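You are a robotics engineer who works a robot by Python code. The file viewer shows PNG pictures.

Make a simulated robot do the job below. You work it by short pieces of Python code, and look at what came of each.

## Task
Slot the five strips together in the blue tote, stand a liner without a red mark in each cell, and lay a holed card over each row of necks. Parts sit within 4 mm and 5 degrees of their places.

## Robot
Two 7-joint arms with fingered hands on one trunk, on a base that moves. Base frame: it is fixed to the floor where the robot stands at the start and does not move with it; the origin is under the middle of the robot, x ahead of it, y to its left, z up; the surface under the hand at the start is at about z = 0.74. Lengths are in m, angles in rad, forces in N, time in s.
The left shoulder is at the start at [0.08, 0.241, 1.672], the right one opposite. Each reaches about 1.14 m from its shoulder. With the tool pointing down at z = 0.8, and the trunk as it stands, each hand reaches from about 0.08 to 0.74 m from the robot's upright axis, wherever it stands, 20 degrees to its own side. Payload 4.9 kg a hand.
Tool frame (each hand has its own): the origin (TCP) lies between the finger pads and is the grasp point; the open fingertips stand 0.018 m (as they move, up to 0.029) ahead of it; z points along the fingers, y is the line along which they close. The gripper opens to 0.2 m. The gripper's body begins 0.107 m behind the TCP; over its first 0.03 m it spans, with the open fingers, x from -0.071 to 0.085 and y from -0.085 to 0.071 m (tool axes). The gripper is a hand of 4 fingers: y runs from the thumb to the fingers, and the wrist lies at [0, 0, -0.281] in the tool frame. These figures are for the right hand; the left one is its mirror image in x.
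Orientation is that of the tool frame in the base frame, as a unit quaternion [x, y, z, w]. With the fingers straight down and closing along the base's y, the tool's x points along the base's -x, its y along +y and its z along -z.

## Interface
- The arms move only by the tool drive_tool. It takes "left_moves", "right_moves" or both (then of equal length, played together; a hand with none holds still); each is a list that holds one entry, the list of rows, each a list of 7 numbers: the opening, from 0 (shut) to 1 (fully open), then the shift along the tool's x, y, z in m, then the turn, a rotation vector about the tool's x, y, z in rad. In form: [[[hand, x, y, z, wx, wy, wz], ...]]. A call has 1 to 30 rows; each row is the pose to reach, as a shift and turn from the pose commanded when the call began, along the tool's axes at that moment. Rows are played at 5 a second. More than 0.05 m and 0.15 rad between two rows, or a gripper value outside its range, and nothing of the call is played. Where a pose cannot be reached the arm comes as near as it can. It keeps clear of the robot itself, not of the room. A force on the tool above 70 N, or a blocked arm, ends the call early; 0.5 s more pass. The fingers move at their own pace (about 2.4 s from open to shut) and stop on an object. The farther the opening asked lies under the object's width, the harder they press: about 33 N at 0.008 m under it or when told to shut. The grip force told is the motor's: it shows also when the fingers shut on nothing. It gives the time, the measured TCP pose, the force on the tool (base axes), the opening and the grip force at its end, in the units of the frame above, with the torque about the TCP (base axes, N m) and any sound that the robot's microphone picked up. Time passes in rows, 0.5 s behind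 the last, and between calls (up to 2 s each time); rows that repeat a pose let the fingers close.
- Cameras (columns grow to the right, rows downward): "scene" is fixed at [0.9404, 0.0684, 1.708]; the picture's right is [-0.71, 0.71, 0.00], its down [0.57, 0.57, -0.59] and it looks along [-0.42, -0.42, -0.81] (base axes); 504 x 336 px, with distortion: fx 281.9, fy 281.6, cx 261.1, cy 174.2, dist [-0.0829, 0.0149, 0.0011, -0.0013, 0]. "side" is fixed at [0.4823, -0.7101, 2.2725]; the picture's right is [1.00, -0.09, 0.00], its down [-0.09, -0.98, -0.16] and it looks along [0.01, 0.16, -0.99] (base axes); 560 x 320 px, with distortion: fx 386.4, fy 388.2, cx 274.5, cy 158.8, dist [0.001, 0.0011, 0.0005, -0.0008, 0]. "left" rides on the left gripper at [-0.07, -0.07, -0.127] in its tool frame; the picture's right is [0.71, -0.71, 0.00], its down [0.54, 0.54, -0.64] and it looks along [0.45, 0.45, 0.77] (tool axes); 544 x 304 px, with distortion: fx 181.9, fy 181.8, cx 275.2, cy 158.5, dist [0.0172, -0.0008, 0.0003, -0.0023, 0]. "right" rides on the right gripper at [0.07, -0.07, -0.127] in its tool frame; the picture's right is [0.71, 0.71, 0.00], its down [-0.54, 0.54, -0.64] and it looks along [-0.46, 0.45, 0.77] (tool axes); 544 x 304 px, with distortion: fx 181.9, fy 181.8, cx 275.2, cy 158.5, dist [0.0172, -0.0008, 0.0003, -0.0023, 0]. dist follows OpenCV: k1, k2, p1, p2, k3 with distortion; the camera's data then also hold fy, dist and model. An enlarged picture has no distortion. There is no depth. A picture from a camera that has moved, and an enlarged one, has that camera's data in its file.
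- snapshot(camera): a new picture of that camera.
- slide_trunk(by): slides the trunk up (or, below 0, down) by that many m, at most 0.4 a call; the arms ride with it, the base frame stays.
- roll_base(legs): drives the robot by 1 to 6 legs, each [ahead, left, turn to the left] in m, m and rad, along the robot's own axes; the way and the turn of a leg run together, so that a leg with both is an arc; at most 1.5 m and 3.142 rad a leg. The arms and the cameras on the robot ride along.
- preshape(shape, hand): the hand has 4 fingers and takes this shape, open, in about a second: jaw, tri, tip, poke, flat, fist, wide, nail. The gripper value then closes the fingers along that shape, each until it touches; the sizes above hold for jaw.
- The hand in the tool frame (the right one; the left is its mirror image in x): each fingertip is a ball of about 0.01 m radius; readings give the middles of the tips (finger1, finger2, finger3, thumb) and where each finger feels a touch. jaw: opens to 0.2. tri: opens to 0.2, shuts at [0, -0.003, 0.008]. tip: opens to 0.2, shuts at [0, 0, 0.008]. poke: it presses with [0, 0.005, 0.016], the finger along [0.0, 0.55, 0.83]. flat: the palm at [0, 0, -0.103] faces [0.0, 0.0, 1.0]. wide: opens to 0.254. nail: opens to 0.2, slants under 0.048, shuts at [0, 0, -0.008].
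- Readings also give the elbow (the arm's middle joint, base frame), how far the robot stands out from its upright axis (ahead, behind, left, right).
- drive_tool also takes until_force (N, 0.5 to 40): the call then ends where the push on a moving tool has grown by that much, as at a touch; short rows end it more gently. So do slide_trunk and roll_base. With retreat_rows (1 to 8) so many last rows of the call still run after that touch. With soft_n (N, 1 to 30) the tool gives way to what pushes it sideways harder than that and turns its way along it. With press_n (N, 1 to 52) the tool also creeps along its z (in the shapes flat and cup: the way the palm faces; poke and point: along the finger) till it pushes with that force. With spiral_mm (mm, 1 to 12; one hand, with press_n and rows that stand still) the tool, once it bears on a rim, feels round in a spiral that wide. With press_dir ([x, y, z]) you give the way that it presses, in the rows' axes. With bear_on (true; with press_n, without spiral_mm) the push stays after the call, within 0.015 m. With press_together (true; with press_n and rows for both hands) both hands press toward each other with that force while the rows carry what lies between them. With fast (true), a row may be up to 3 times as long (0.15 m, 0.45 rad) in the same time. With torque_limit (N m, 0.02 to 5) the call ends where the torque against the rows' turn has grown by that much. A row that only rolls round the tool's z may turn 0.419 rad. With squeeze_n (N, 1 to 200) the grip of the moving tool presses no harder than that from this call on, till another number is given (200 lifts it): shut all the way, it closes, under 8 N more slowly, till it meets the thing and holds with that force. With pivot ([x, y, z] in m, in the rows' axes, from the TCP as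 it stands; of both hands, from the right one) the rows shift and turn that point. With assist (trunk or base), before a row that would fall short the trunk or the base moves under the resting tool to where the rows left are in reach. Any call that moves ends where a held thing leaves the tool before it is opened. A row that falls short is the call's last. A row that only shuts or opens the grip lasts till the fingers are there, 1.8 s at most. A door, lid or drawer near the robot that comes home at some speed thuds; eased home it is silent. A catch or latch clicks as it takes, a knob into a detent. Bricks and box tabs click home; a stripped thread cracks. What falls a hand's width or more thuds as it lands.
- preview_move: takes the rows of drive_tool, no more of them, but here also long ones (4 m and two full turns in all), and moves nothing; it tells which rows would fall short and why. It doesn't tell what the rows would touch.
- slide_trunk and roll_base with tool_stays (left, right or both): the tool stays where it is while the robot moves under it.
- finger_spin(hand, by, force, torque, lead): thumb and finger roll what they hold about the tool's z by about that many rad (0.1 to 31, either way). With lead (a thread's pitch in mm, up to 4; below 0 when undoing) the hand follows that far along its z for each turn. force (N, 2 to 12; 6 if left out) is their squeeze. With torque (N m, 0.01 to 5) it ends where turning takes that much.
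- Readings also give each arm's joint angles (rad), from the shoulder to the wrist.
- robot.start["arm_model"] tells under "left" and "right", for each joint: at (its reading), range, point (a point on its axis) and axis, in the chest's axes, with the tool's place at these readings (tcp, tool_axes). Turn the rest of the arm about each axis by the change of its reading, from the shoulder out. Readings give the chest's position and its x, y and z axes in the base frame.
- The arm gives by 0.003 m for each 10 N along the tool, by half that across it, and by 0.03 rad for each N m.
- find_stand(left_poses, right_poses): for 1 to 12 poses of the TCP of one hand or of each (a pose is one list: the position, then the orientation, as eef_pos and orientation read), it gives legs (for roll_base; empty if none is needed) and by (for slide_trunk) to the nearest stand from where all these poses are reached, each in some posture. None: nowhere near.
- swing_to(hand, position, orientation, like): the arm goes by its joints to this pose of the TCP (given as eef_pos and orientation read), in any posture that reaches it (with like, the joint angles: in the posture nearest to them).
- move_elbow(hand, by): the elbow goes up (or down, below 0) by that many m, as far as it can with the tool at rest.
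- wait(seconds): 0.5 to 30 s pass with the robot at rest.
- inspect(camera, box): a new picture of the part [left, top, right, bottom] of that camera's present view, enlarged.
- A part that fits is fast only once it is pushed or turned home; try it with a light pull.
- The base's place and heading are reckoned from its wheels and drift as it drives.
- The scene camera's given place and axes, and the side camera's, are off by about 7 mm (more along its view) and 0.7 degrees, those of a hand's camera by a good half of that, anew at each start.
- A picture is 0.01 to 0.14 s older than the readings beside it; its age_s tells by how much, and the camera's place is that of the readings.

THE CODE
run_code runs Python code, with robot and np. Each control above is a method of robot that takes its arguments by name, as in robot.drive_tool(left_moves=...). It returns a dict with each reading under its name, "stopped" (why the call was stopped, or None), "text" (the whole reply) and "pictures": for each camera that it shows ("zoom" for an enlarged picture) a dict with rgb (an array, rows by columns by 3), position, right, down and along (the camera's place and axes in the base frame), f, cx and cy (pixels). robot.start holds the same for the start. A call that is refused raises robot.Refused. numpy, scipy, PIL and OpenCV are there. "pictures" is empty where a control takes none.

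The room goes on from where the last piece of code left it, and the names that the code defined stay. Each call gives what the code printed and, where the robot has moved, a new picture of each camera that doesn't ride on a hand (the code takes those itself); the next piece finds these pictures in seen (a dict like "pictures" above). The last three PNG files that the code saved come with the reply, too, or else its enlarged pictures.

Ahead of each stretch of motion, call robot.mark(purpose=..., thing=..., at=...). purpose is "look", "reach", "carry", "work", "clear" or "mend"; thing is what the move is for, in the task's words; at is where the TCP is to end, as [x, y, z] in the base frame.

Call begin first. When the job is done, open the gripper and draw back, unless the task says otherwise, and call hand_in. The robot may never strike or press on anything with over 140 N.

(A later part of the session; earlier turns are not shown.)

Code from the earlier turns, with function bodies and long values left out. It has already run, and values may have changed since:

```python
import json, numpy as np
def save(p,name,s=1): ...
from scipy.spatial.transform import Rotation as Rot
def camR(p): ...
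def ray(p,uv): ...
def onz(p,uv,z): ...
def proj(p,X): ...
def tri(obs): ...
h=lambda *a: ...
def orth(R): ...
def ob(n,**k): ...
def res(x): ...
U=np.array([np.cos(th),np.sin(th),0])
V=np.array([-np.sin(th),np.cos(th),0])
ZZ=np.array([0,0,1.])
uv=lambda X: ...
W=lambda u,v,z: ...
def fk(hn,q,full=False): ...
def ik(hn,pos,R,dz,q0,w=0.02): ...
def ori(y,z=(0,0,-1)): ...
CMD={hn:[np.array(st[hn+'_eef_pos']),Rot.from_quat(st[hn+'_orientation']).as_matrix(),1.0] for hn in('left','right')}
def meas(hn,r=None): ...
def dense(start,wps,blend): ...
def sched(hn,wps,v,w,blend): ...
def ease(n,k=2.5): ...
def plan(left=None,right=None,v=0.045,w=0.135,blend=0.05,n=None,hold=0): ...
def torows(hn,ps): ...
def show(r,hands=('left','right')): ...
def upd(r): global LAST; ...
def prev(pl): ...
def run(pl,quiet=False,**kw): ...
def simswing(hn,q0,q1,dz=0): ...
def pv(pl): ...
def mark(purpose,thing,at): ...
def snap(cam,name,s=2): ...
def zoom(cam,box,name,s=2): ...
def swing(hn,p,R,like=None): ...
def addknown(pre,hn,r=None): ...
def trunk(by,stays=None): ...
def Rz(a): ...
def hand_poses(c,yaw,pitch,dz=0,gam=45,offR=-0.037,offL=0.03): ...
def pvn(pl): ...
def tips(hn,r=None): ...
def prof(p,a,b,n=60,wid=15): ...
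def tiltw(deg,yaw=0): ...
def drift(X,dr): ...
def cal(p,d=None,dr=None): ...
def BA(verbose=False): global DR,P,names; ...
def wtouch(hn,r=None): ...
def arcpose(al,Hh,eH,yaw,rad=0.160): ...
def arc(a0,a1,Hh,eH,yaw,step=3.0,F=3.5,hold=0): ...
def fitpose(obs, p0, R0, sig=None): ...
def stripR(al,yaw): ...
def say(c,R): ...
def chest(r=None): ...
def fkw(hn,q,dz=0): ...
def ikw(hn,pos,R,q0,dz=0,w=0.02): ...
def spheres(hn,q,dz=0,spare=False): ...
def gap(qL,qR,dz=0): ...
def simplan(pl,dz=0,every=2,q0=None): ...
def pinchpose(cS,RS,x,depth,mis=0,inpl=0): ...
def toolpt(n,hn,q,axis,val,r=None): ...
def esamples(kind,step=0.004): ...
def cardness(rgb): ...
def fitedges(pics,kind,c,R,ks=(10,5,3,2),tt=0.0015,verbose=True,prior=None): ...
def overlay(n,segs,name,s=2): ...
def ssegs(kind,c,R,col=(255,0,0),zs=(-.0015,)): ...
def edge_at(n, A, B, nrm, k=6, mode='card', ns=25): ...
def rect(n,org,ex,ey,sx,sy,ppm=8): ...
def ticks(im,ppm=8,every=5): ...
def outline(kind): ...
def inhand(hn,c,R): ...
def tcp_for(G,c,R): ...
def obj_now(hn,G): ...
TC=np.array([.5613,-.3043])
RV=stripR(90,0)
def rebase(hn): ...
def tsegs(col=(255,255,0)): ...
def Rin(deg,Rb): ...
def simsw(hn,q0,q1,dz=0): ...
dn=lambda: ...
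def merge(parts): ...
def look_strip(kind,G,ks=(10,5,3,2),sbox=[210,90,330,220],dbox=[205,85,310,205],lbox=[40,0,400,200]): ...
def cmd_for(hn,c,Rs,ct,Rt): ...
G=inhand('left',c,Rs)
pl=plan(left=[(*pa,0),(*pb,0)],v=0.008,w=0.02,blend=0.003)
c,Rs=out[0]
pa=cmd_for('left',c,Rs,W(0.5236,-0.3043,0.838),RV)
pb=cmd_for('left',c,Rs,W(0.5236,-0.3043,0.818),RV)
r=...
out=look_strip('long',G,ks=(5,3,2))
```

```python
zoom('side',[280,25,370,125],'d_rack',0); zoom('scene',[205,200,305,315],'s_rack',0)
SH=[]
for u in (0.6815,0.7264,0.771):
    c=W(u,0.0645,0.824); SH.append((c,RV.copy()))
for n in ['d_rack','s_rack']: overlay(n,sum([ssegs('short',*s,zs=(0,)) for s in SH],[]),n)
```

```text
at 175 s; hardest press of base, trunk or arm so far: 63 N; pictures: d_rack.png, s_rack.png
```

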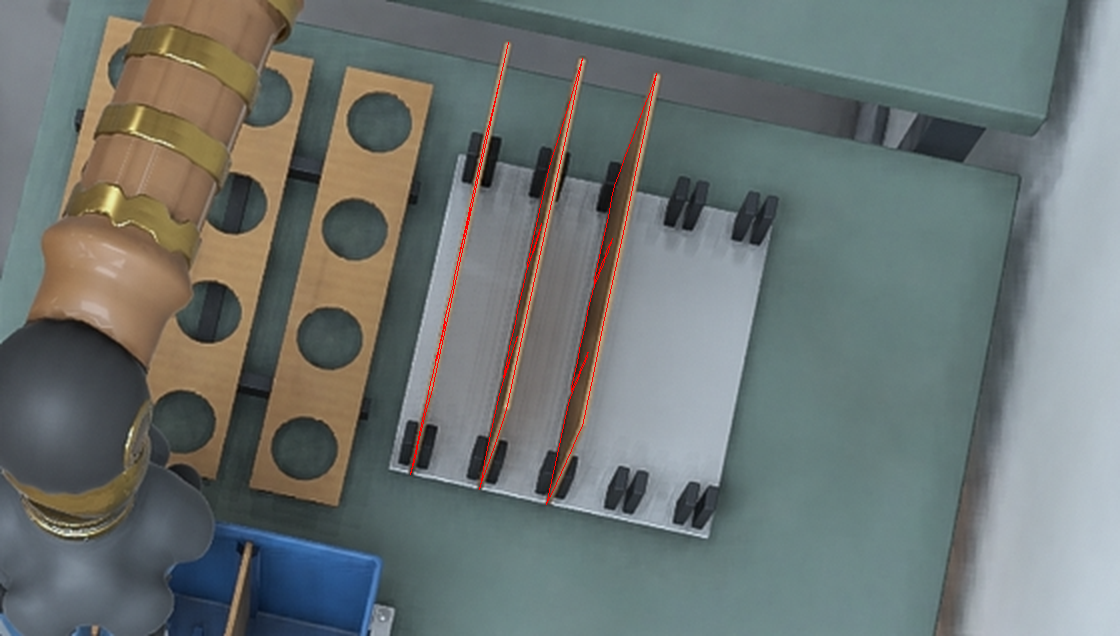

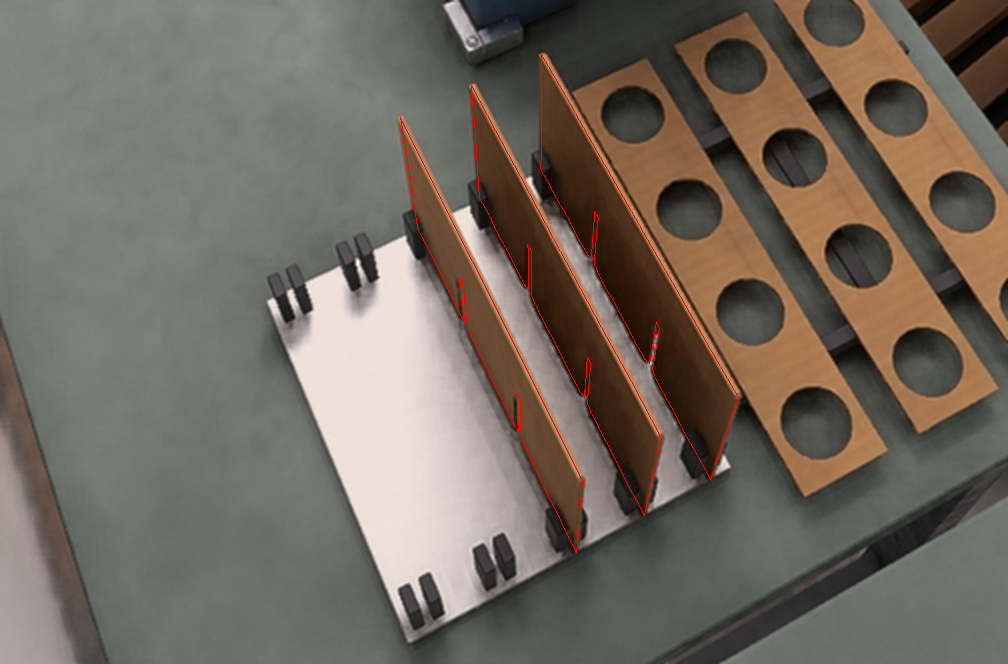

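```python
pP,RP=pinchpose(*SH[0],0,0.016)
p0,R0=CMD['left'][:2]
plA=plan(left=[(p0+0.07*ZZ-0.003*V,R0,0.13),(pP+0.09*ZZ,RP,0.13),(pP+0.035*ZZ,RP,0.13)],blend=0.04)
q=simplan(plA)
Gs=(RP.T@(SH[0][0]-pP),RP.T@RV)
for sg in (1,-1):
    Rt=Rz(sg*np.pi/2)@RV; print('turn',sg)
    sv=CMD['left']; CMD['left']=[pP,RP,0]
    pl=plan(left=[(pP+0.17*ZZ,RP,0),(*tcp_for(Gs,W(TC[0],TC[1]-0.075,1.02),Rt),0),(*tcp_for(Gs,W(TC[0],TC[1]-0.075,0.823),Rt),0)])
    CMD['left']=sv
    simplan(pl,every=4,q0=q); Rh=tcp_for(Gs,pP,Rt)[1]; print('camera offset',uv(Rh@np.array([-.07,-.07,-.127])))
```

```text
0  l q=[ 0.27  1.08 -1.83  1.9   0.98 -1.43  0.92] e=0.000 el=[0.54 0.23 1.23] gap 0.331
2  l q=[ 0.32  1.15 -1.77  1.98  1.07 -1.5   0.91] e=0.000 el=[0.55 0.25 1.26] gap 0.328
4  l q=[ 0.48  1.19 -1.79  2.    1.12 -1.49  0.78] e=0.000 el=[0.54 0.32 1.28] gap 0.352
6  l q=[ 0.61  1.24 -1.8   1.98  1.17 -1.47  0.63] e=0.000 el=[0.52 0.37 1.3 ] gap 0.352
8  l q=[ 0.72  1.28 -1.79  1.93  1.22 -1.46  0.47] e=0.000 el=[0.5  0.41 1.32] gap 0.352
10  l q=[ 0.75  1.26 -1.84  1.84  1.19 -1.41  0.38] e=0.000 el=[0.49 0.42 1.3 ] gap 0.352
11  l q=[ 0.75  1.25 -1.85  1.83  1.18 -1.39  0.38] e=0.000 el=[0.49 0.42 1.3 ] gap 0.352
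turn 1
0  l q=[ 0.74  1.23 -1.88  1.8   1.15 -1.37  0.37] e=0.000 el=[0.48 0.42 1.29] gap 0.352
4  l q=[ 0.72  1.38 -1.68  1.96  1.35 -1.54  0.51] e=0.000 el=[0.51 0.42 1.36] gap 0.352
8  l q=[ 0.44  1.33 -1.61  1.93  1.33 -1.62  1.27] e=0.000 el=[0.56 0.31 1.35] gap 0.352
12  l q=[ 0.11  1.3  -1.52  1.76  1.31 -1.67  1.95] e=0.000 el=[0.58 0.17 1.34] gap 0.282
16  l q=[-0.2   1.27 -1.47  1.5   1.26 -1.65  2.46] e=0.000 el=[0.56 0.04 1.32] gap 0.172
20  l q=[-0.24  1.11 -1.59  1.32  1.13 -1.45  2.38] e=0.000 el=[0.53 0.03 1.25] gap 0.215
21  l q=[-0.24  1.1  -1.6   1.31  1.12 -1.43  2.37] e=0.000 el=[0.53 0.03 1.25] gap 0.216
camera offset [-0.    -0.099  0.127]
turn -1
0  l q=[ 0.74  1.23 -1.88  1.8   1.15 -1.37  0.37] e=0.000 el=[0.48 0.42 1.29] gap 0.352
4  l q=[ 0.72  1.39 -1.69  1.96  1.35 -1.53  0.41] e=0.000 el=[0.51 0.42 1.37] gap 0.352
8  l q=[ 0.43  1.41 -1.67  1.93  1.39 -1.54  0.14] e=0.000 el=[0.57 0.31 1.38] gap 0.352
12  l q=[ 0.1   1.43 -1.64  1.76  1.42 -1.53 -0.22] e=0.000 el=[0.6  0.17 1.39] gap 0.282
16  l q=[-0.2   1.43 -1.64  1.5   1.43 -1.49 -0.65] e=0.000 el=[0.58 0.04 1.38] gap 0.186
20  l q=[-0.25  1.25 -1.77  1.32  1.29 -1.31 -0.71] e=0.000 el=[0.55 0.02 1.3 ] gap 0.215
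21  l q=[-0.26  1.24 -1.77  1.31  1.29 -1.3  -0.72] e=0.000 el=[0.55 0.02 1.3 ] gap 0.216
camera offset [-0.     0.099  0.127]
at 175 s; hardest press of base, trunk or arm so far: 63 N; pictures: none, as the robot has not moved
```

```python
p0,R0=CMD['left'][:2]
mark('clear','second long strip',p0+0.07*ZZ)
r=run({'left':[[p0-0.001*V,R0,0.09],[p0-0.003*V+0.001*ZZ,R0,0.12],[p0-0.003*V+0.004*ZZ,R0,0.125]]},quiet=True); print(r['left_width'],r.get('left_touch'),r['left_ft_force'])
mark('reach','first short strip',pP)
plA=plan(left=[(p0+0.08*ZZ-0.003*V,R0,0.13),(pP+0.09*ZZ,RP,0.13),(pP+0.035*ZZ,RP,0.13)],blend=0.04)
r=run(plA)
zoom('left',[90,0,460,210],'l_now',0)
c,Rs=fitedges(['l_now'],'short',*SH[0],ks=(8,5,3,2),prior=lambda c,R:np.array([(c[2]-0.824)*2000,R[2,0]*300,R[2,2]*100])); say(c,Rs)
overlay('l_now',ssegs('short',*SH[0],col=(0,255,0))+ssegs('short',c,Rs),'l_now')
zoom('side',[205,85,310,205],'d_now',0); overlay('d_now',ssegs('long',W(0.5238,-0.3043,0.823),RV,zs=(0,))+ssegs('long',W(0.5988,-0.3043,0.823),RV,zs=(0,)),'d_now')
zoom('scene',[210,90,330,220],'s_now',0); overlay('s_now',ssegs('long',W(0.5238,-0.3043,0.823),RV,zs=(0,))+ssegs('long',W(0.5988,-0.3043,0.823),RV,zs=(0,)),'s_now')
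```

```text
0.0249 None [1.0, -1.1, -0.1]
t 179.8 stopped None chest z 1.453
  left uvz [0.6817 0.0633 0.9307] err [ 0.0002 -0.0012  0.0002] rot [0.0034 0.0021 0.0025] F [0.  0.9 0.7] M [ 0.02  0.01 -0.01] w 0.0259 g 0.0 
     q [0.752, 1.25, -1.854, 1.84, 1.175, -1.4, 0.384] elbow [0.4809 0.4202 1.2991]
  | left joints allow a turn about the tool's z of: [3.491, -3.142]
  | hardest press of base, trunk or arm so far: 63 N
  | stops so far: 1, the hardest at 101 N
edge pts {'l_now': 141} median px 0.23
centre [0.6805 0.0655 0.8279] yaw 0.36 in-plane -0.03 raised 90.04
at 180 s; hardest press of base, trunk or arm so far: 63 N; pictures: scene, side, l_now.png, d_now.png, s_now.png
```

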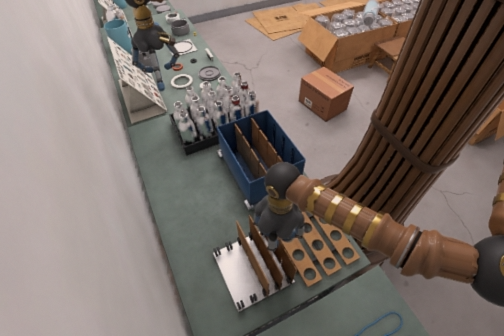

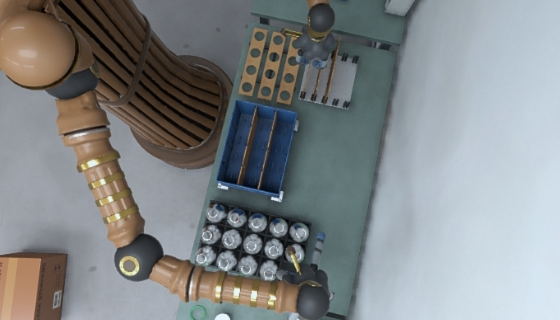

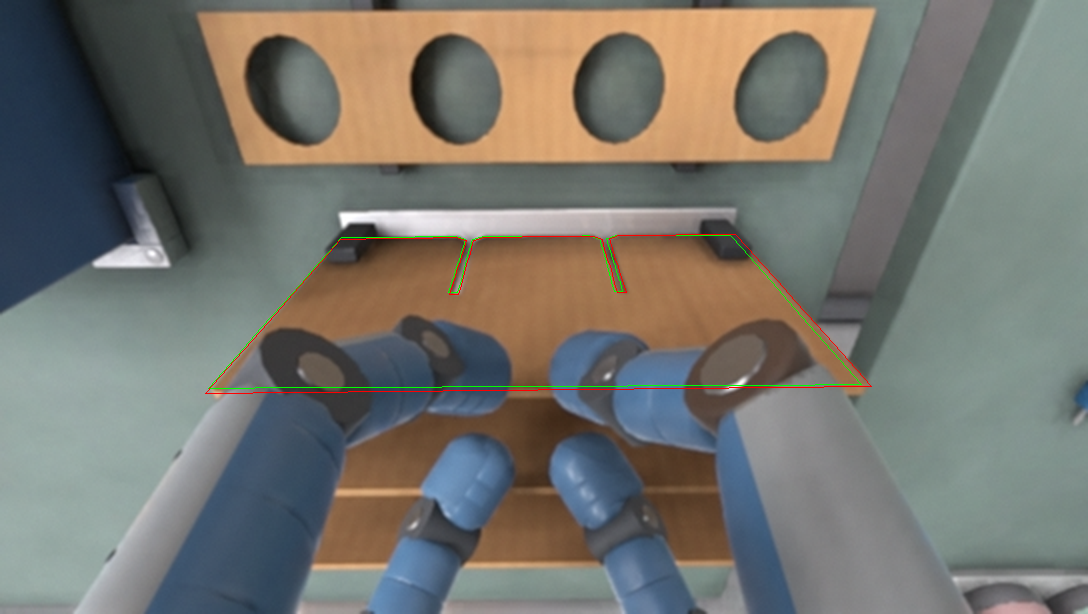

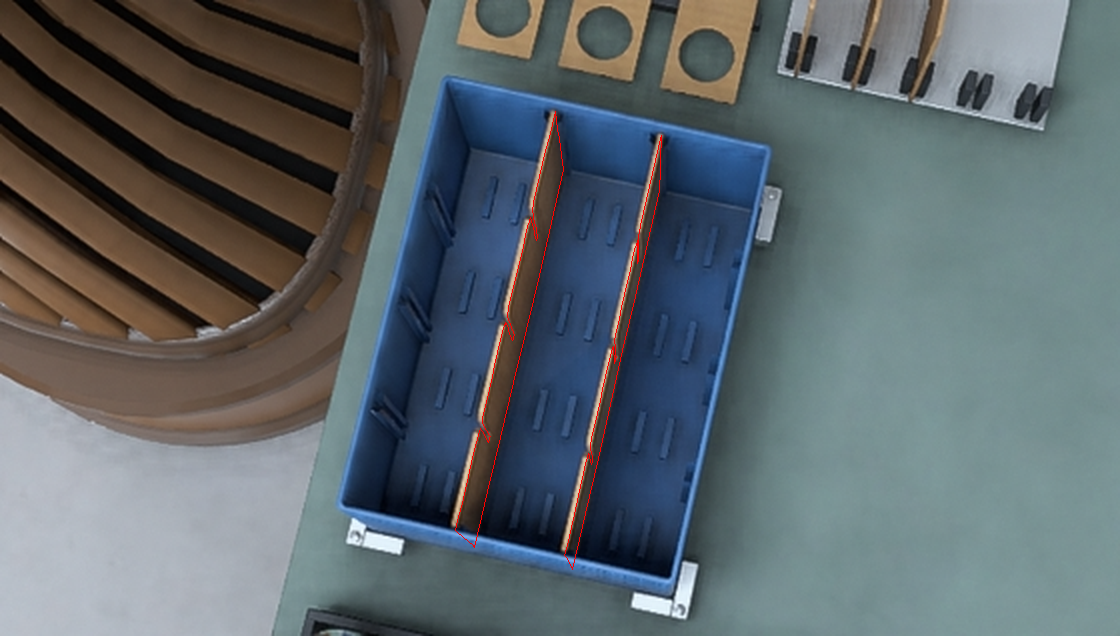

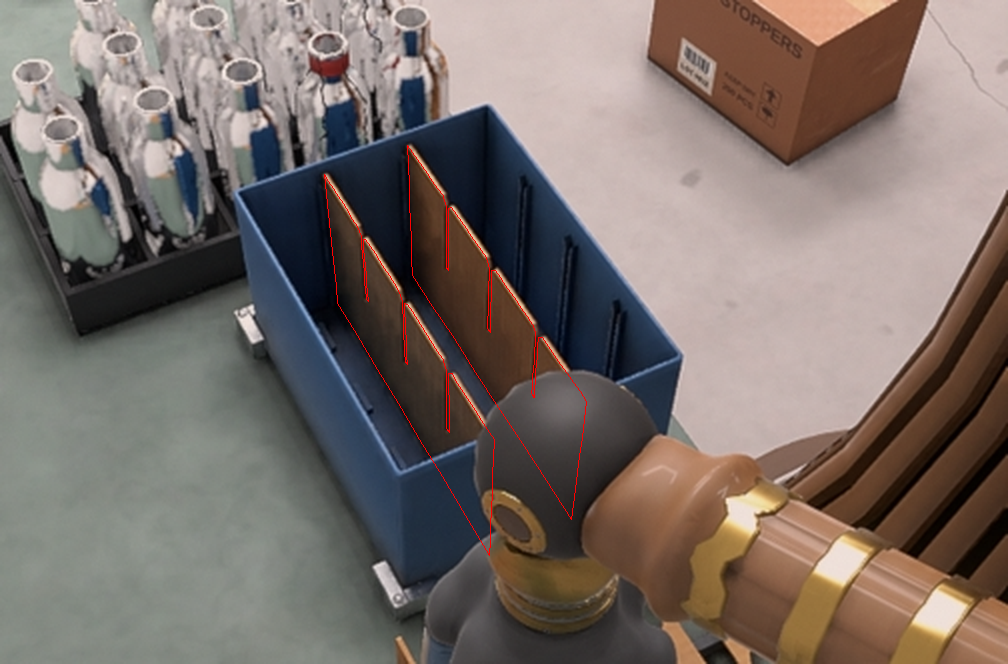

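```python
def grab_short(c,name):
    global G
    pP,RP=pinchpose(c,RV,0,0.016)
    p,R=meas('left'); off=CMD['left'][0]-p; off[2]=0
    pl=plan(left=[(pP+off,RP,0.13)],v=0.014)
    r=run(pl,quiet=True); print('down',uv(meas('left')[0]),uv(r['left_ft_force']),r.get('left_touch'))
    if r['stopped'] or np.linalg.norm(r['left_ft_force'])>4: return False
    p0,R0=CMD['left'][:2]
    r=run({'left':[[p0,R0,0.0]]*2},squeeze_n=22); 
    G=inhand('left',c,RV); return True
c0=W(0.681,0.065,0.8255)
ok=grab_short(c0,'first short strip'); tips('left')
zoom('left',[90,0,460,210],'l_now',0); overlay('l_now',ssegs('short',c0,RV),'l_now')
```

```text
down [0.6802 0.0668 0.8965] [0.1302 0.2511 0.2   ] None
t 182.7 stopped None chest z 1.453
  left uvz [0.6803 0.0668 0.8965] err [-0.0005  0.0006 -0.0005] rot [0.0034 0.0021 0.0025] F [ 0.1 -0.1  0. ] M [ 0.02 -0.    0.04] w 0.007 g 22.5 
     q [0.754, 1.206, -1.888, 1.794, 1.129, -1.365, 0.363] elbow [0.4758 0.4163 1.2823]
  | left_mean force: [-0.01, 0.16, 0.29]
  | left_touch: [[-0.0058, 0.0004, 0.0071], [-0.0013, 0.0067, 0.0068], [0.0072, -0.0017, 0.0071], [0.0023, -0.0057, 0.0069]]
  | right_mean force: [-0.06, -0.25, -0.05]
  | left joints allow a turn about the tool's z of: [3.491, -3.316]
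  | hardest press of base, trunk or arm so far: 63 N
  | stops so far: 1, the hardest at 101 N
   tips [[-0.0112, -0.0007, 0.0073], [0.0015, 0.0117, 0.0072], [0.0115, 0.001, 0.0074], [0.0003, -0.0111, 0.0062]] touch [[-0.0058, 0.0004, 0.0071], [-0.0013, 0.0067, 0.0068], [0.0072, -0.0017, 0.0071], [0.0023, -0.0057, 0.0069]]
at 183 s; hardest press of base, trunk or arm so far: 63 N; pictures: scene, side, l_now.png
```

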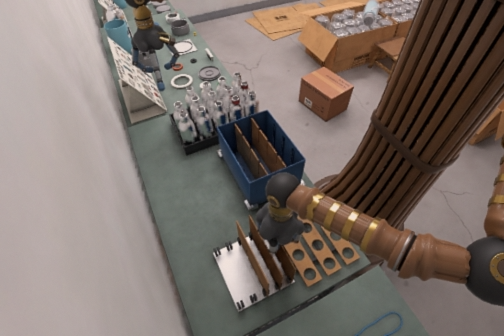

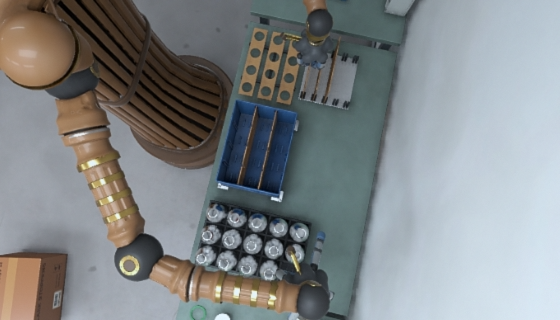

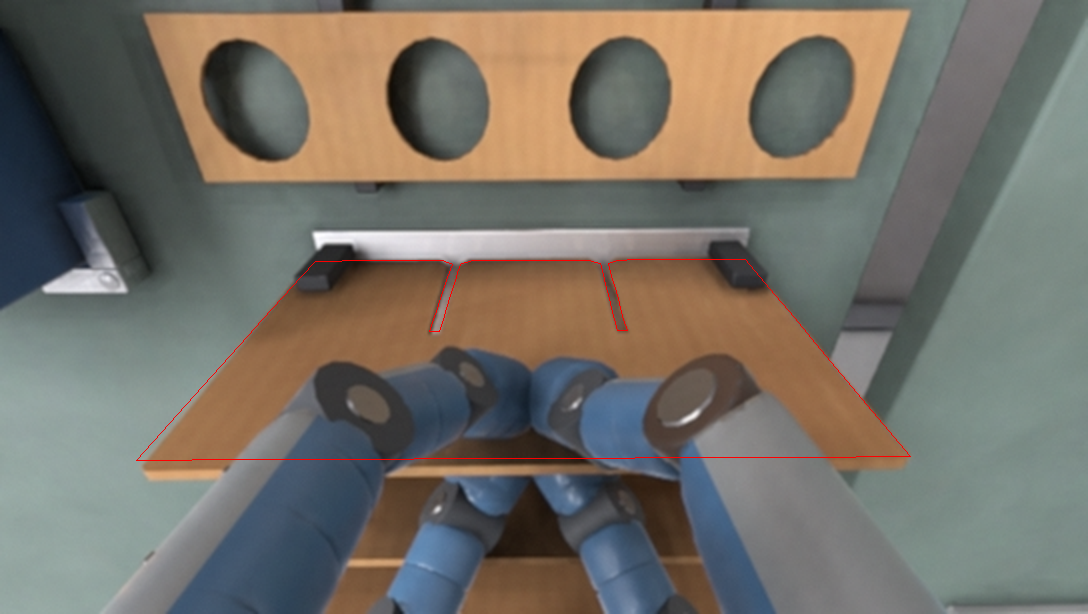

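```python
RX=Rz(-np.pi/2)@RV
c,Rs=fitedges(['l_now'],'short',c0,RV,ks=(5,3,2)); say(c,Rs)
G=inhand('left',c,Rs)
def say2(c,R): 
    R2=Rz(np.pi/2)@R; print('centre',uv(c),'yaw',np.degrees(np.arctan2(-uv(R2[:,0])[0],uv(R2[:,0])[1])).round(2),'in-plane',np.degrees(np.arcsin(R2[2,0])).round(2),'lean',np.degrees(np.arcsin(R2[2,2])).round(2))
def carry_short(vt,name):
    p0,R0=CMD['left'][:2]
    mark('carry',name,tcp_for(G,W(TC[0],vt,0.823),RX)[0])
    pl=plan(left=[(p0+0.205*ZZ,R0,0),(*tcp_for(G,W(TC[0]+0.005,vt+0.012,1.028),RX),0),(*tcp_for(G,W(TC[0],vt,1.004),RX),0)],v=0.04,w=0.125,blend=0.03)
    print(len(pl['left']),pvn(pl))
    return run(pl)
LONGS=ssegs('long',W(0.5238,-0.3043,0.823),RV,col=(0,255,255),zs=(0,))+ssegs('long',W(0.5988,-0.3043,0.823),RV,col=(0,255,255),zs=(0,))
def look_short(ks=(8,5,3,2)):
    zoom('left',[110,0,440,200],'l_now',0); zoom('side',[205,85,310,205],'d_now',0); zoom('scene',[210,80,330,210],'s_now',0)
    c0,R0=obj_now('left',G); print('kin',end=' '); say2(c0,R0); out=[]
    for pics in (['l_now'],['l_now','d_now','s_now']):
        c,Rs=fitedges(pics,'short',c0,R0,ks=ks); out.append((c,Rs)); print(pics,end=' '); say2(c,Rs)
    for n in ['l_now','d_now','s_now']: overlay(n,ssegs('short',*out[0])+tsegs()+LONGS,n)
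    return out
r=carry_short(TC[1]-0.075,'first short strip')
out=look_short()
```

```text
edge pts {'l_now': 166} median px 0.19
centre [0.681  0.0649 0.8277] yaw 0.18 in-plane -0.8 raised 89.14
21 every row is in reach
t 187.4 stopped None chest z 1.4552
  left uvz [ 0.5622 -0.3802  1.0722] err [-0.0001 -0.0026 -0.0006] rot [-0.0001 -0.0021  0.0064] F [-0.3 -0.3  0.8] M [0.02 0.02 0.02] w 0.0069 g 22.1 
     q [-0.183, 1.429, -1.635, 1.539, 1.405, -1.489, -0.62] elbow [0.5725 0.0404 1.3911]
  | left_touch: [[-0.0066, 0.0011, 0.0069], [-0.0013, 0.0064, 0.0073], [0.0069, -0.0021, 0.0066], [0.0025, -0.0061, 0.0062]]
  | left joints allow a turn about the tool's z of: [2.269, -3.665]
  | hardest press of base, trunk or arm so far: 63 N
  | stops so far: 1, the hardest at 101 N
kin centre [ 0.5613 -0.3819  1.0034] yaw 0.37 in-plane 0.12 lean 0.01
edge pts {'l_now': 189} median px 0.35
['l_now'] centre [ 0.5627 -0.3827  1.0013] yaw -0.47 in-plane -0.54 lean -0.54
edge pts {'l_now': 188, 'd_now': 101, 's_now': 167} median px 0.53
['l_now', 'd_now', 's_now'] centre [ 0.5628 -0.3823  1.0018] yaw -0.64 in-plane -0.55 lean -0.62
at 187 s; hardest press of base, trunk or arm so far: 63 N; pictures: scene, side, l_now.png, d_now.png, s_now.png
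```

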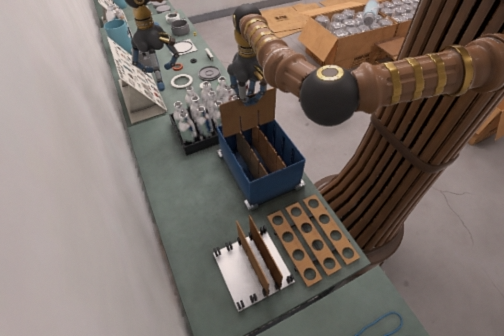

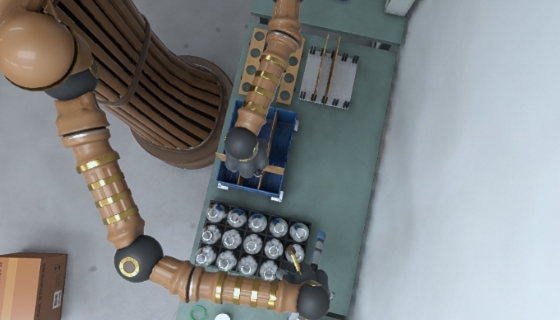

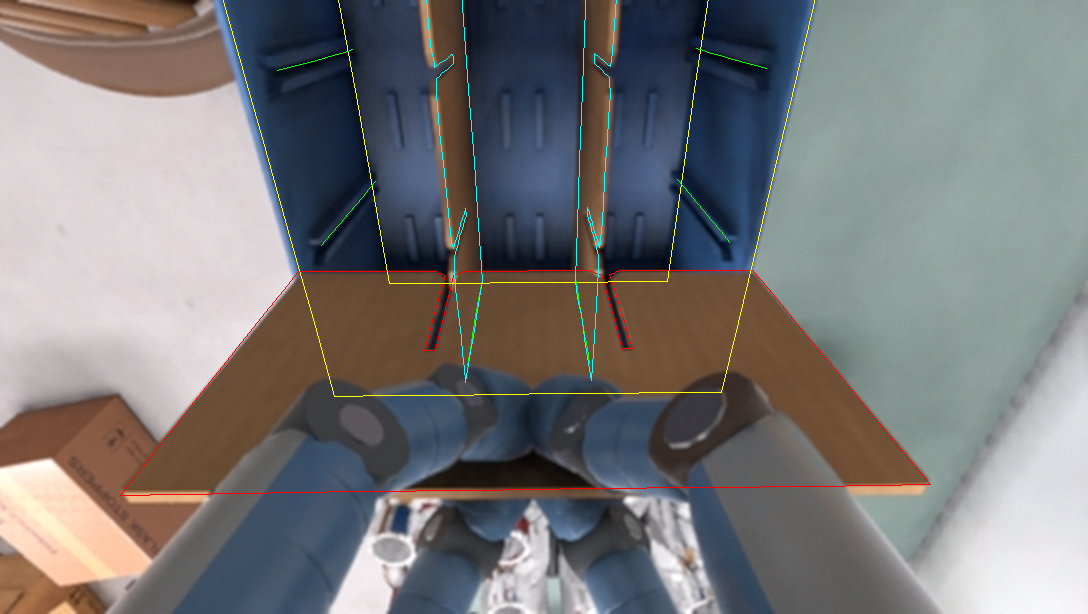

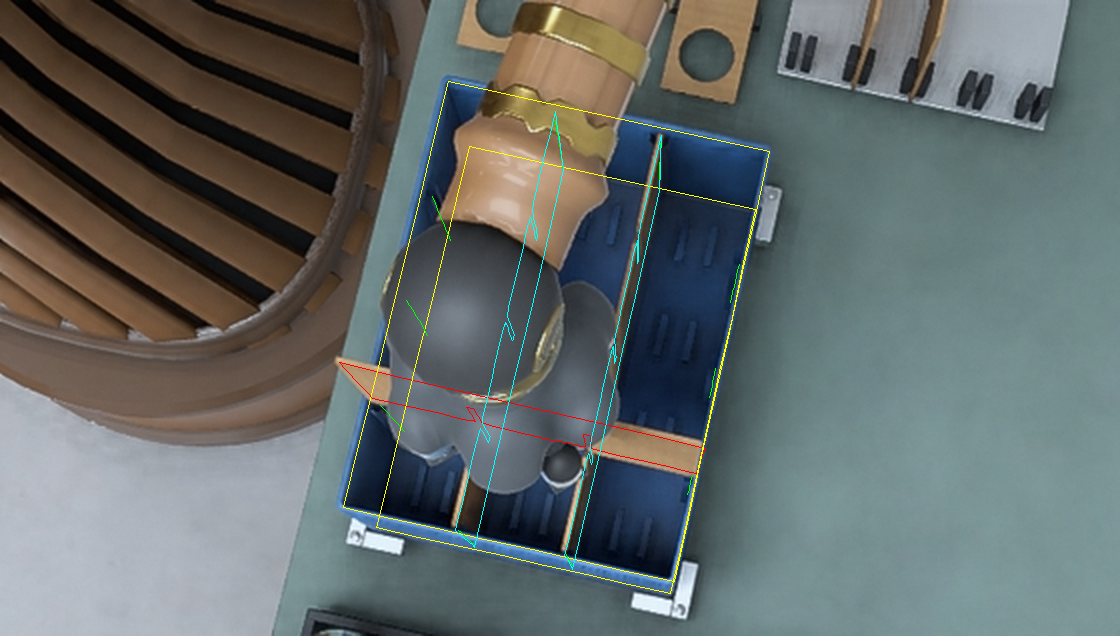

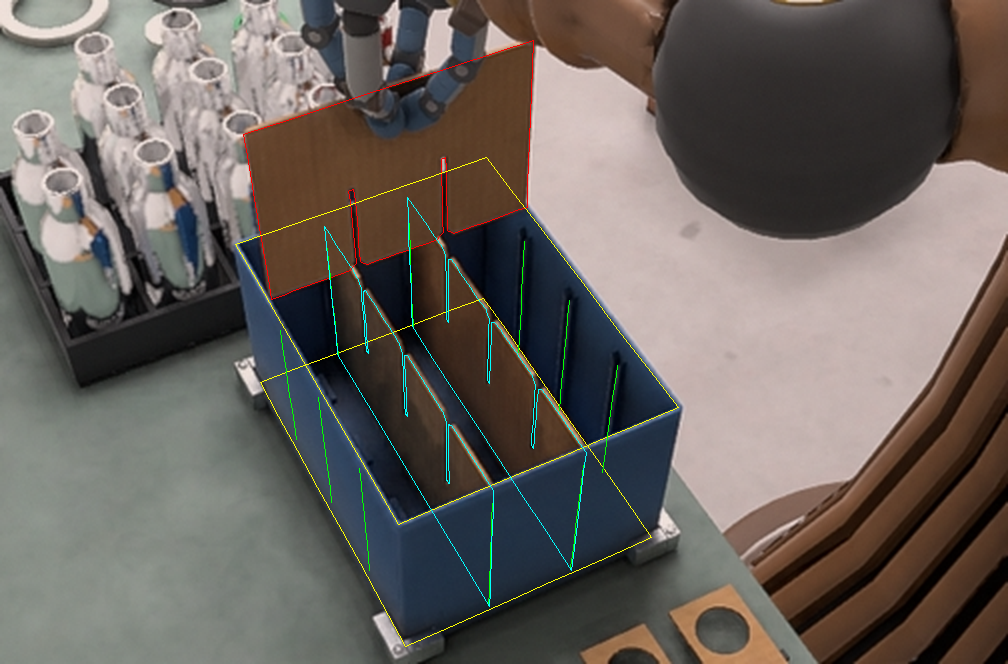

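```python
def enter_short(c,Rs,vt,ut=0.561):
    global G
    G=inhand('left',c,Rs)
    pa=cmd_for('left',c,Rs,W(ut,vt,0.997),RX); pb=cmd_for('left',c,Rs,W(ut,vt,0.952),RX)
    pl=plan(left=[(*pa,0),(*pb,0)],v=0.008,w=0.02,blend=0.002)
    return run(pl,until_force=3.5)
r=enter_short(*out[0],-0.3797)
out=look_short(ks=(5,3,2))
```

```text
t 188.8 stopped stopped in row 4 (left hand): the force on the tool changed by as much as was asked; the commanded pose now lies on the row's line, as far along as the tool got chest z 1.4551
  left uvz [ 0.5603 -0.3744  1.0616] err [0. 0. 0.] rot [0. 0. 0.] F [ 0.5  0.9 -0.4] M [-0.05 -0.01  0.  ] w 0.0069 g 22.4 
     q [-0.168, 1.415, -1.646, 1.567, 1.377, -1.48, -0.593] elbow [0.5756 0.0458 1.3841]
  | left_touch: [[-0.0059, 0.0008, 0.0076], [-0.002, 0.0056, 0.0072], [0.0073, -0.0018, 0.0066], [0.0019, -0.0051, 0.007]]
  | left joints allow a turn about the tool's z of: [2.269, -3.84]
  | hardest press of base, trunk or arm so far: 63 N
  | stops so far: 1, the hardest at 101 N
  | stopped in row 4 (left hand): the force on the tool changed by as much as was asked; the commanded pose now lies on the row's line, as far along as the tool got
kin centre [ 0.5615 -0.3773  0.9907] yaw -0.12 in-plane -0.03 lean -0.19
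edge pts {'l_now': 189} median px 0.36
['l_now'] centre [ 0.5616 -0.3772  0.9925] yaw 0.18 in-plane 0.76 lean -0.25
edge pts {'l_now': 189, 'd_now': 100, 's_now': 142} median px 0.52
['l_now', 'd_now', 's_now'] centre [ 0.5622 -0.3768  0.9929] yaw -0.35 in-plane 0.13 lean -0.27
at 189 s; hardest press of base, trunk or arm so far: 63 N; pictures: scene, side, l_now.png, d_now.png, s_now.png
```

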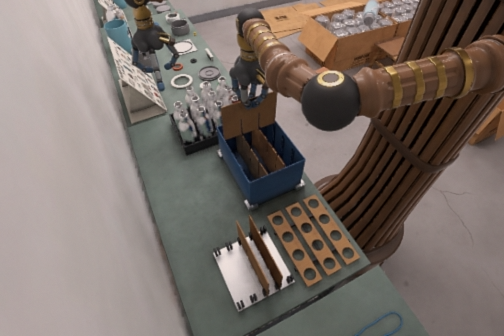

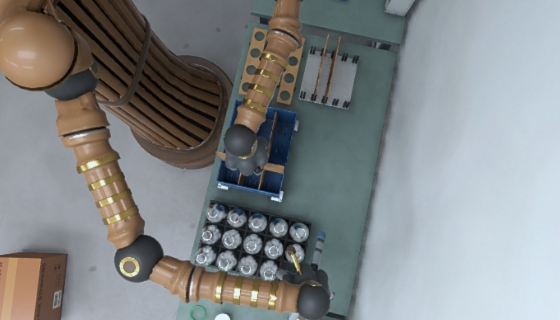

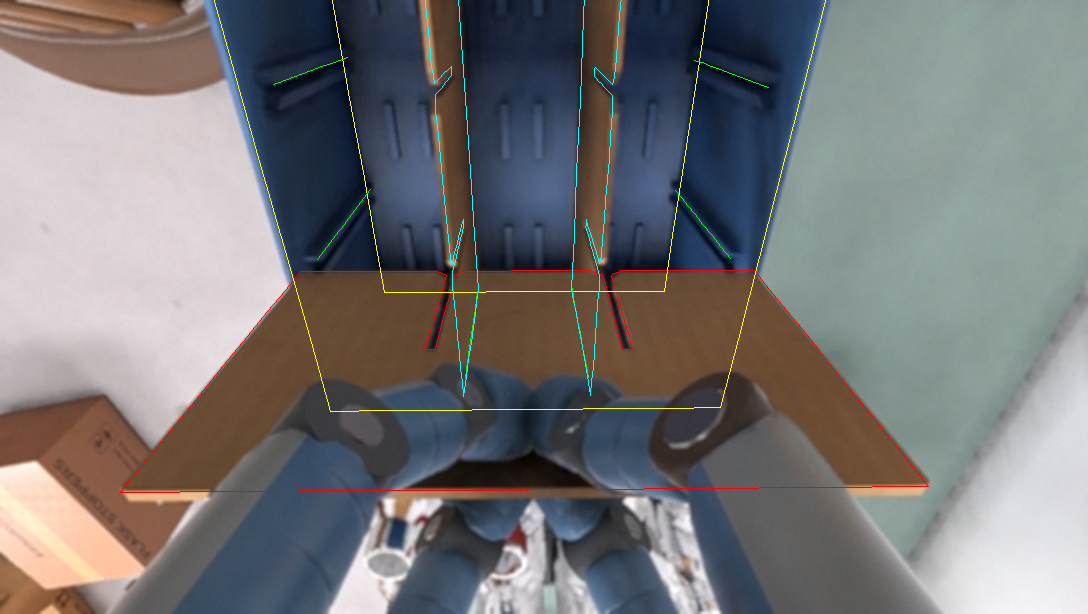

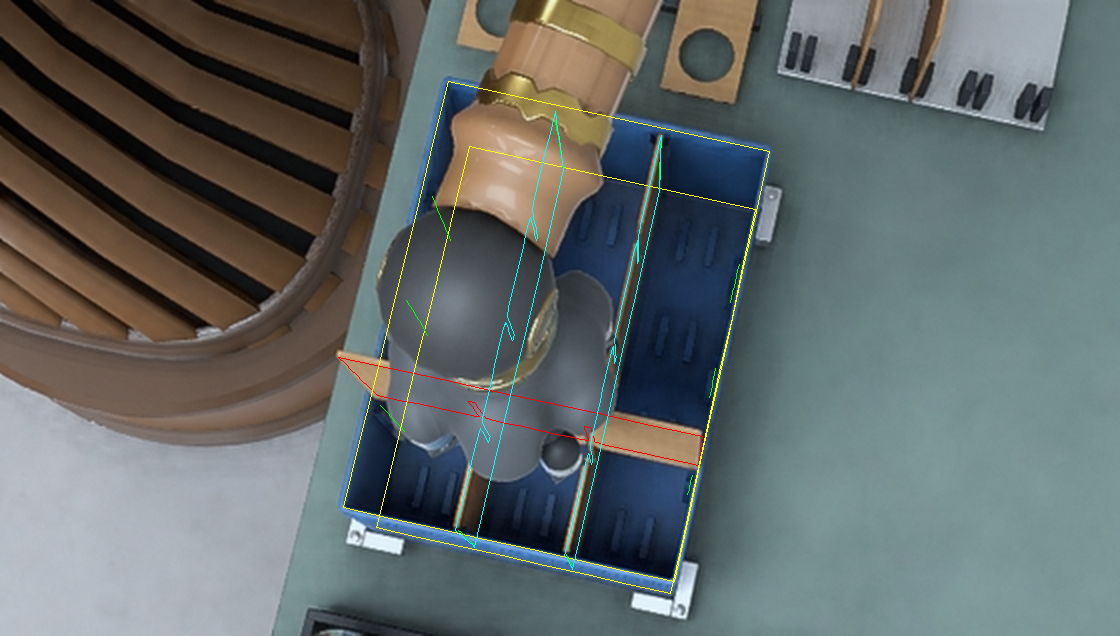

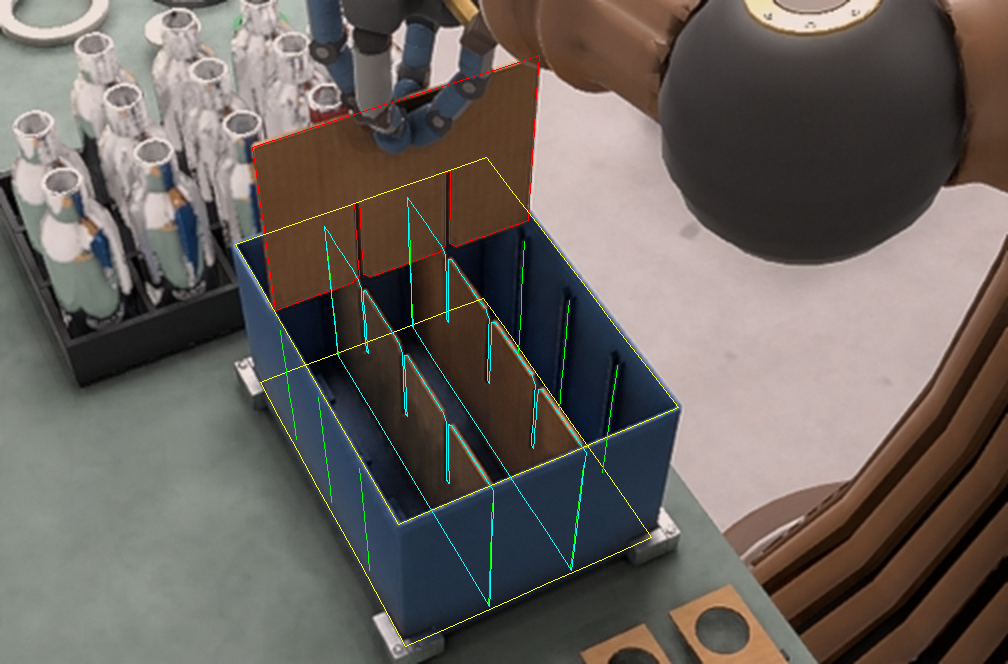

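```python
c,Rs=out[0]; G=inhand('left',c,Rs)
Rm=Rot.from_matrix([Rs,out[1][1]]).mean(weights=[2,1]).as_matrix()
pa=cmd_for('left',c,Rm,W(0.5606,-0.3793,0.9935),RX); pb=cmd_for('left',c,Rm,W(0.5606,-0.3793,0.952),RX)
pl=plan(left=[(*pa,0),(*pb,0)],v=0.007,w=0.015,blend=0.001); print(len(pl['left']))
r=run(pl,until_force=3.5)
out=look_short(ks=(5,3,2))
```

```text
9
t 191.4 stopped None chest z 1.4552
  left uvz [ 0.5602 -0.3764  1.0218] err [ 0.0002 -0.0002  0.0007] rot [-0.0028 -0.0058  0.0028] F [ 0.4 -0.2  1. ] M [ 0.01 -0.01 -0.04] w 0.0069 g 22.2 
     q [-0.175, 1.36, -1.672, 1.534, 1.326, -1.442, -0.611] elbow [0.569  0.047  1.3593]
  | left_touch: [[-0.0064, 0.0015, 0.0071], [-0.0014, 0.006, 0.0069], [0.007, -0.0015, 0.0069], [0.0021, -0.0058, 0.007]]
  | left joints allow a turn about the tool's z of: [2.269, -4.014]
  | hardest press of base, trunk or arm so far: 63 N
  | stops so far: 1, the hardest at 101 N
kin centre [ 0.5612 -0.3797  0.9527] yaw 0.34 in-plane 0.54 lean 0.17
edge pts {'l_now': 161} median px 0.25
['l_now'] centre [ 0.5616 -0.3801  0.9527] yaw 0.14 in-plane 0.08 lean 0.31
edge pts {'l_now': 160, 'd_now': 68, 's_now': 124} median px 0.34
['l_now', 'd_now', 's_now'] centre [ 0.5618 -0.3799  0.9528] yaw -0.03 in-plane 0.0 lean 0.31
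at 191 s; hardest press of base, trunk or arm so far: 63 N; pictures: scene, side, l_now.png, d_now.png, s_now.png
```

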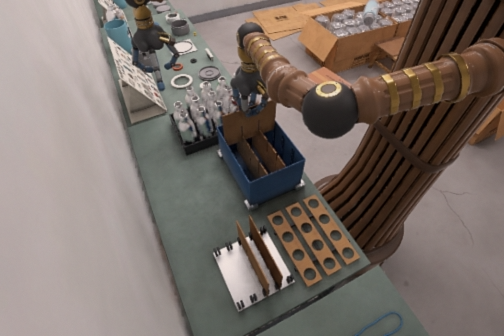

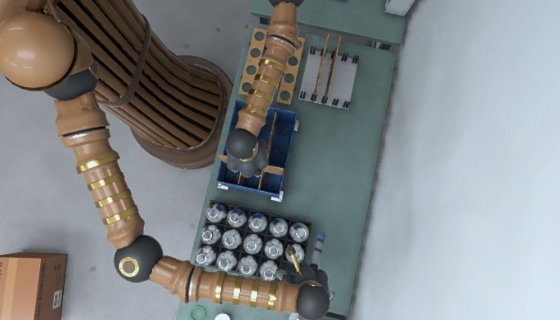

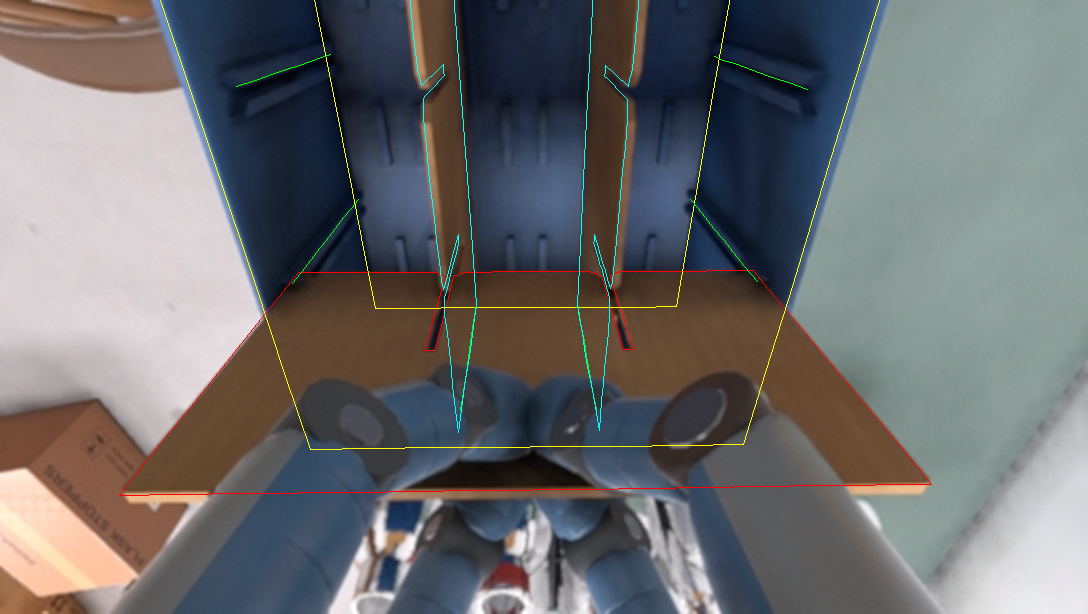

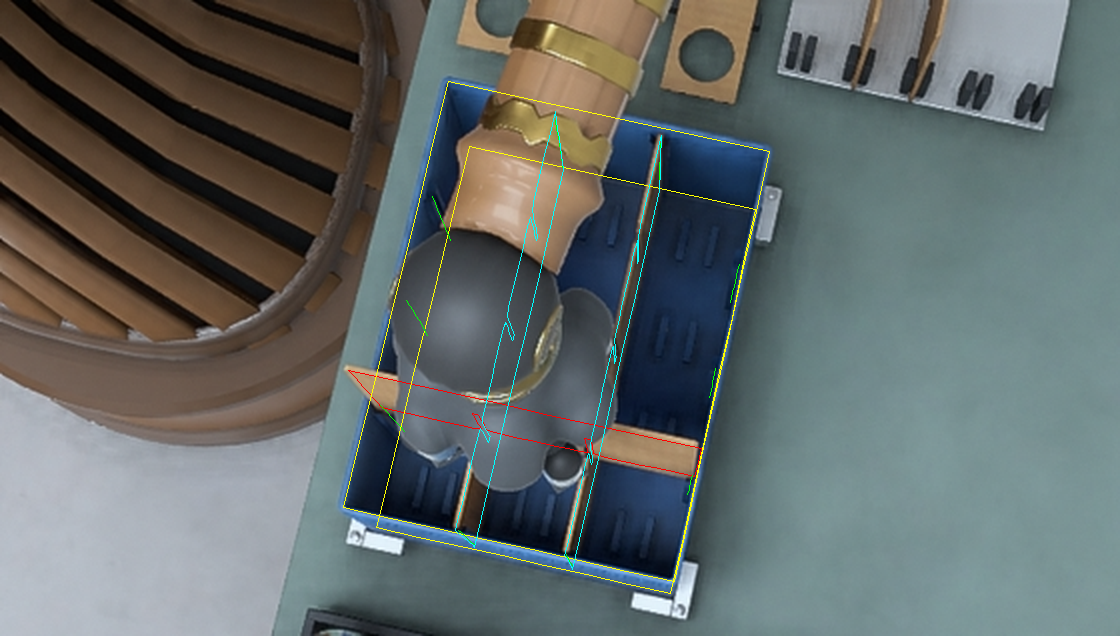

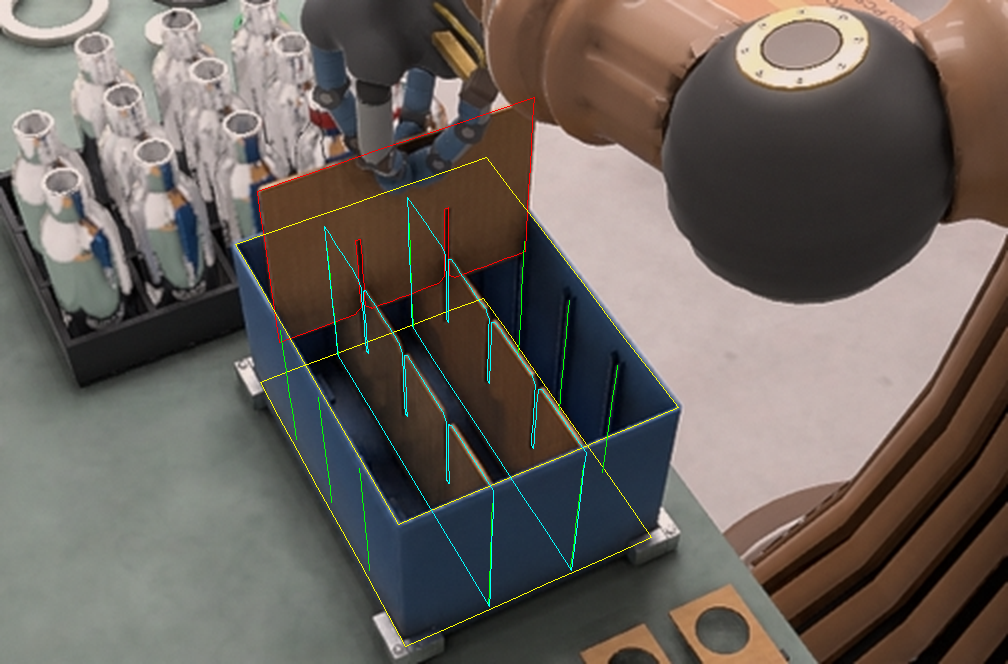

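```python
def seat_short(c,Rs,vt,ut=0.5613):
    pb=cmd_for('left',c,Rs,W(ut,vt,0.818),RX)
    pl=plan(left=[(*pb,0)],v=0.009)
    r=run(pl,until_force=5); c,Rs=obj_now('left',G); say2(c,Rs); return r
G=inhand('left',*out[0])
r=seat_short(*out[0],-0.3797); tips('left')
zoom('left',[110,0,440,200],'l_now',0); zoom('scene',[210,80,330,210],'s_now',0)
for n in ['l_now','s_now']: overlay(n,ssegs('short',W(TC[0],TC[1]-0.075,0.823),RX)+LONGS,n)
```

```text
t 197.1 stopped stopped in row 15 (left hand): the force on the tool changed by as much as was asked; the commanded pose now lies on the row's line, as far along as the tool got chest z 1.4577
  left uvz [ 0.5597 -0.377   0.904 ] err [0. 0. 0.] rot [0. 0. 0.] F [-0.2 -3.3 -1.6] M [-0.    0.01  0.  ] w 0.0069 g 22.0 
     q [-0.213, 1.23, -1.766, 1.388, 1.229, -1.3, -0.665] elbow [0.5505 0.037  1.3011]
  | left_touch: [[-0.0063, 0.0003, 0.0066], [-0.0024, 0.0059, 0.0076], [0.0072, -0.0038, 0.0066], [0.0019, -0.0059, 0.0059]]
  | left joints allow a turn about the tool's z of: [2.269, -4.189]
  | hardest press of base, trunk or arm so far: 63 N
  | stops so far: 1, the hardest at 101 N
  | stopped in row 15 (left hand): the force on the tool changed by as much as was asked; the commanded pose now lies on the row's line, as far along as the tool got
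centre [ 0.561  -0.3805  0.8349] yaw -0.12 in-plane -0.0 lean 0.17
   tips [[-0.0112, -0.0007, 0.0073], [0.0008, 0.0111, 0.0073], [0.0112, -0.0008, 0.0074], [0.0003, -0.0111, 0.0062]] touch [[-0.0063, 0.0003, 0.0066], [-0.0024, 0.0059, 0.0076], [0.0072, -0.0038, 0.0066], [0.0019, -0.0059, 0.0059]]
at 197 s; hardest press of base, trunk or arm so far: 63 N; pictures: scene, side, l_now.png, s_now.png
```

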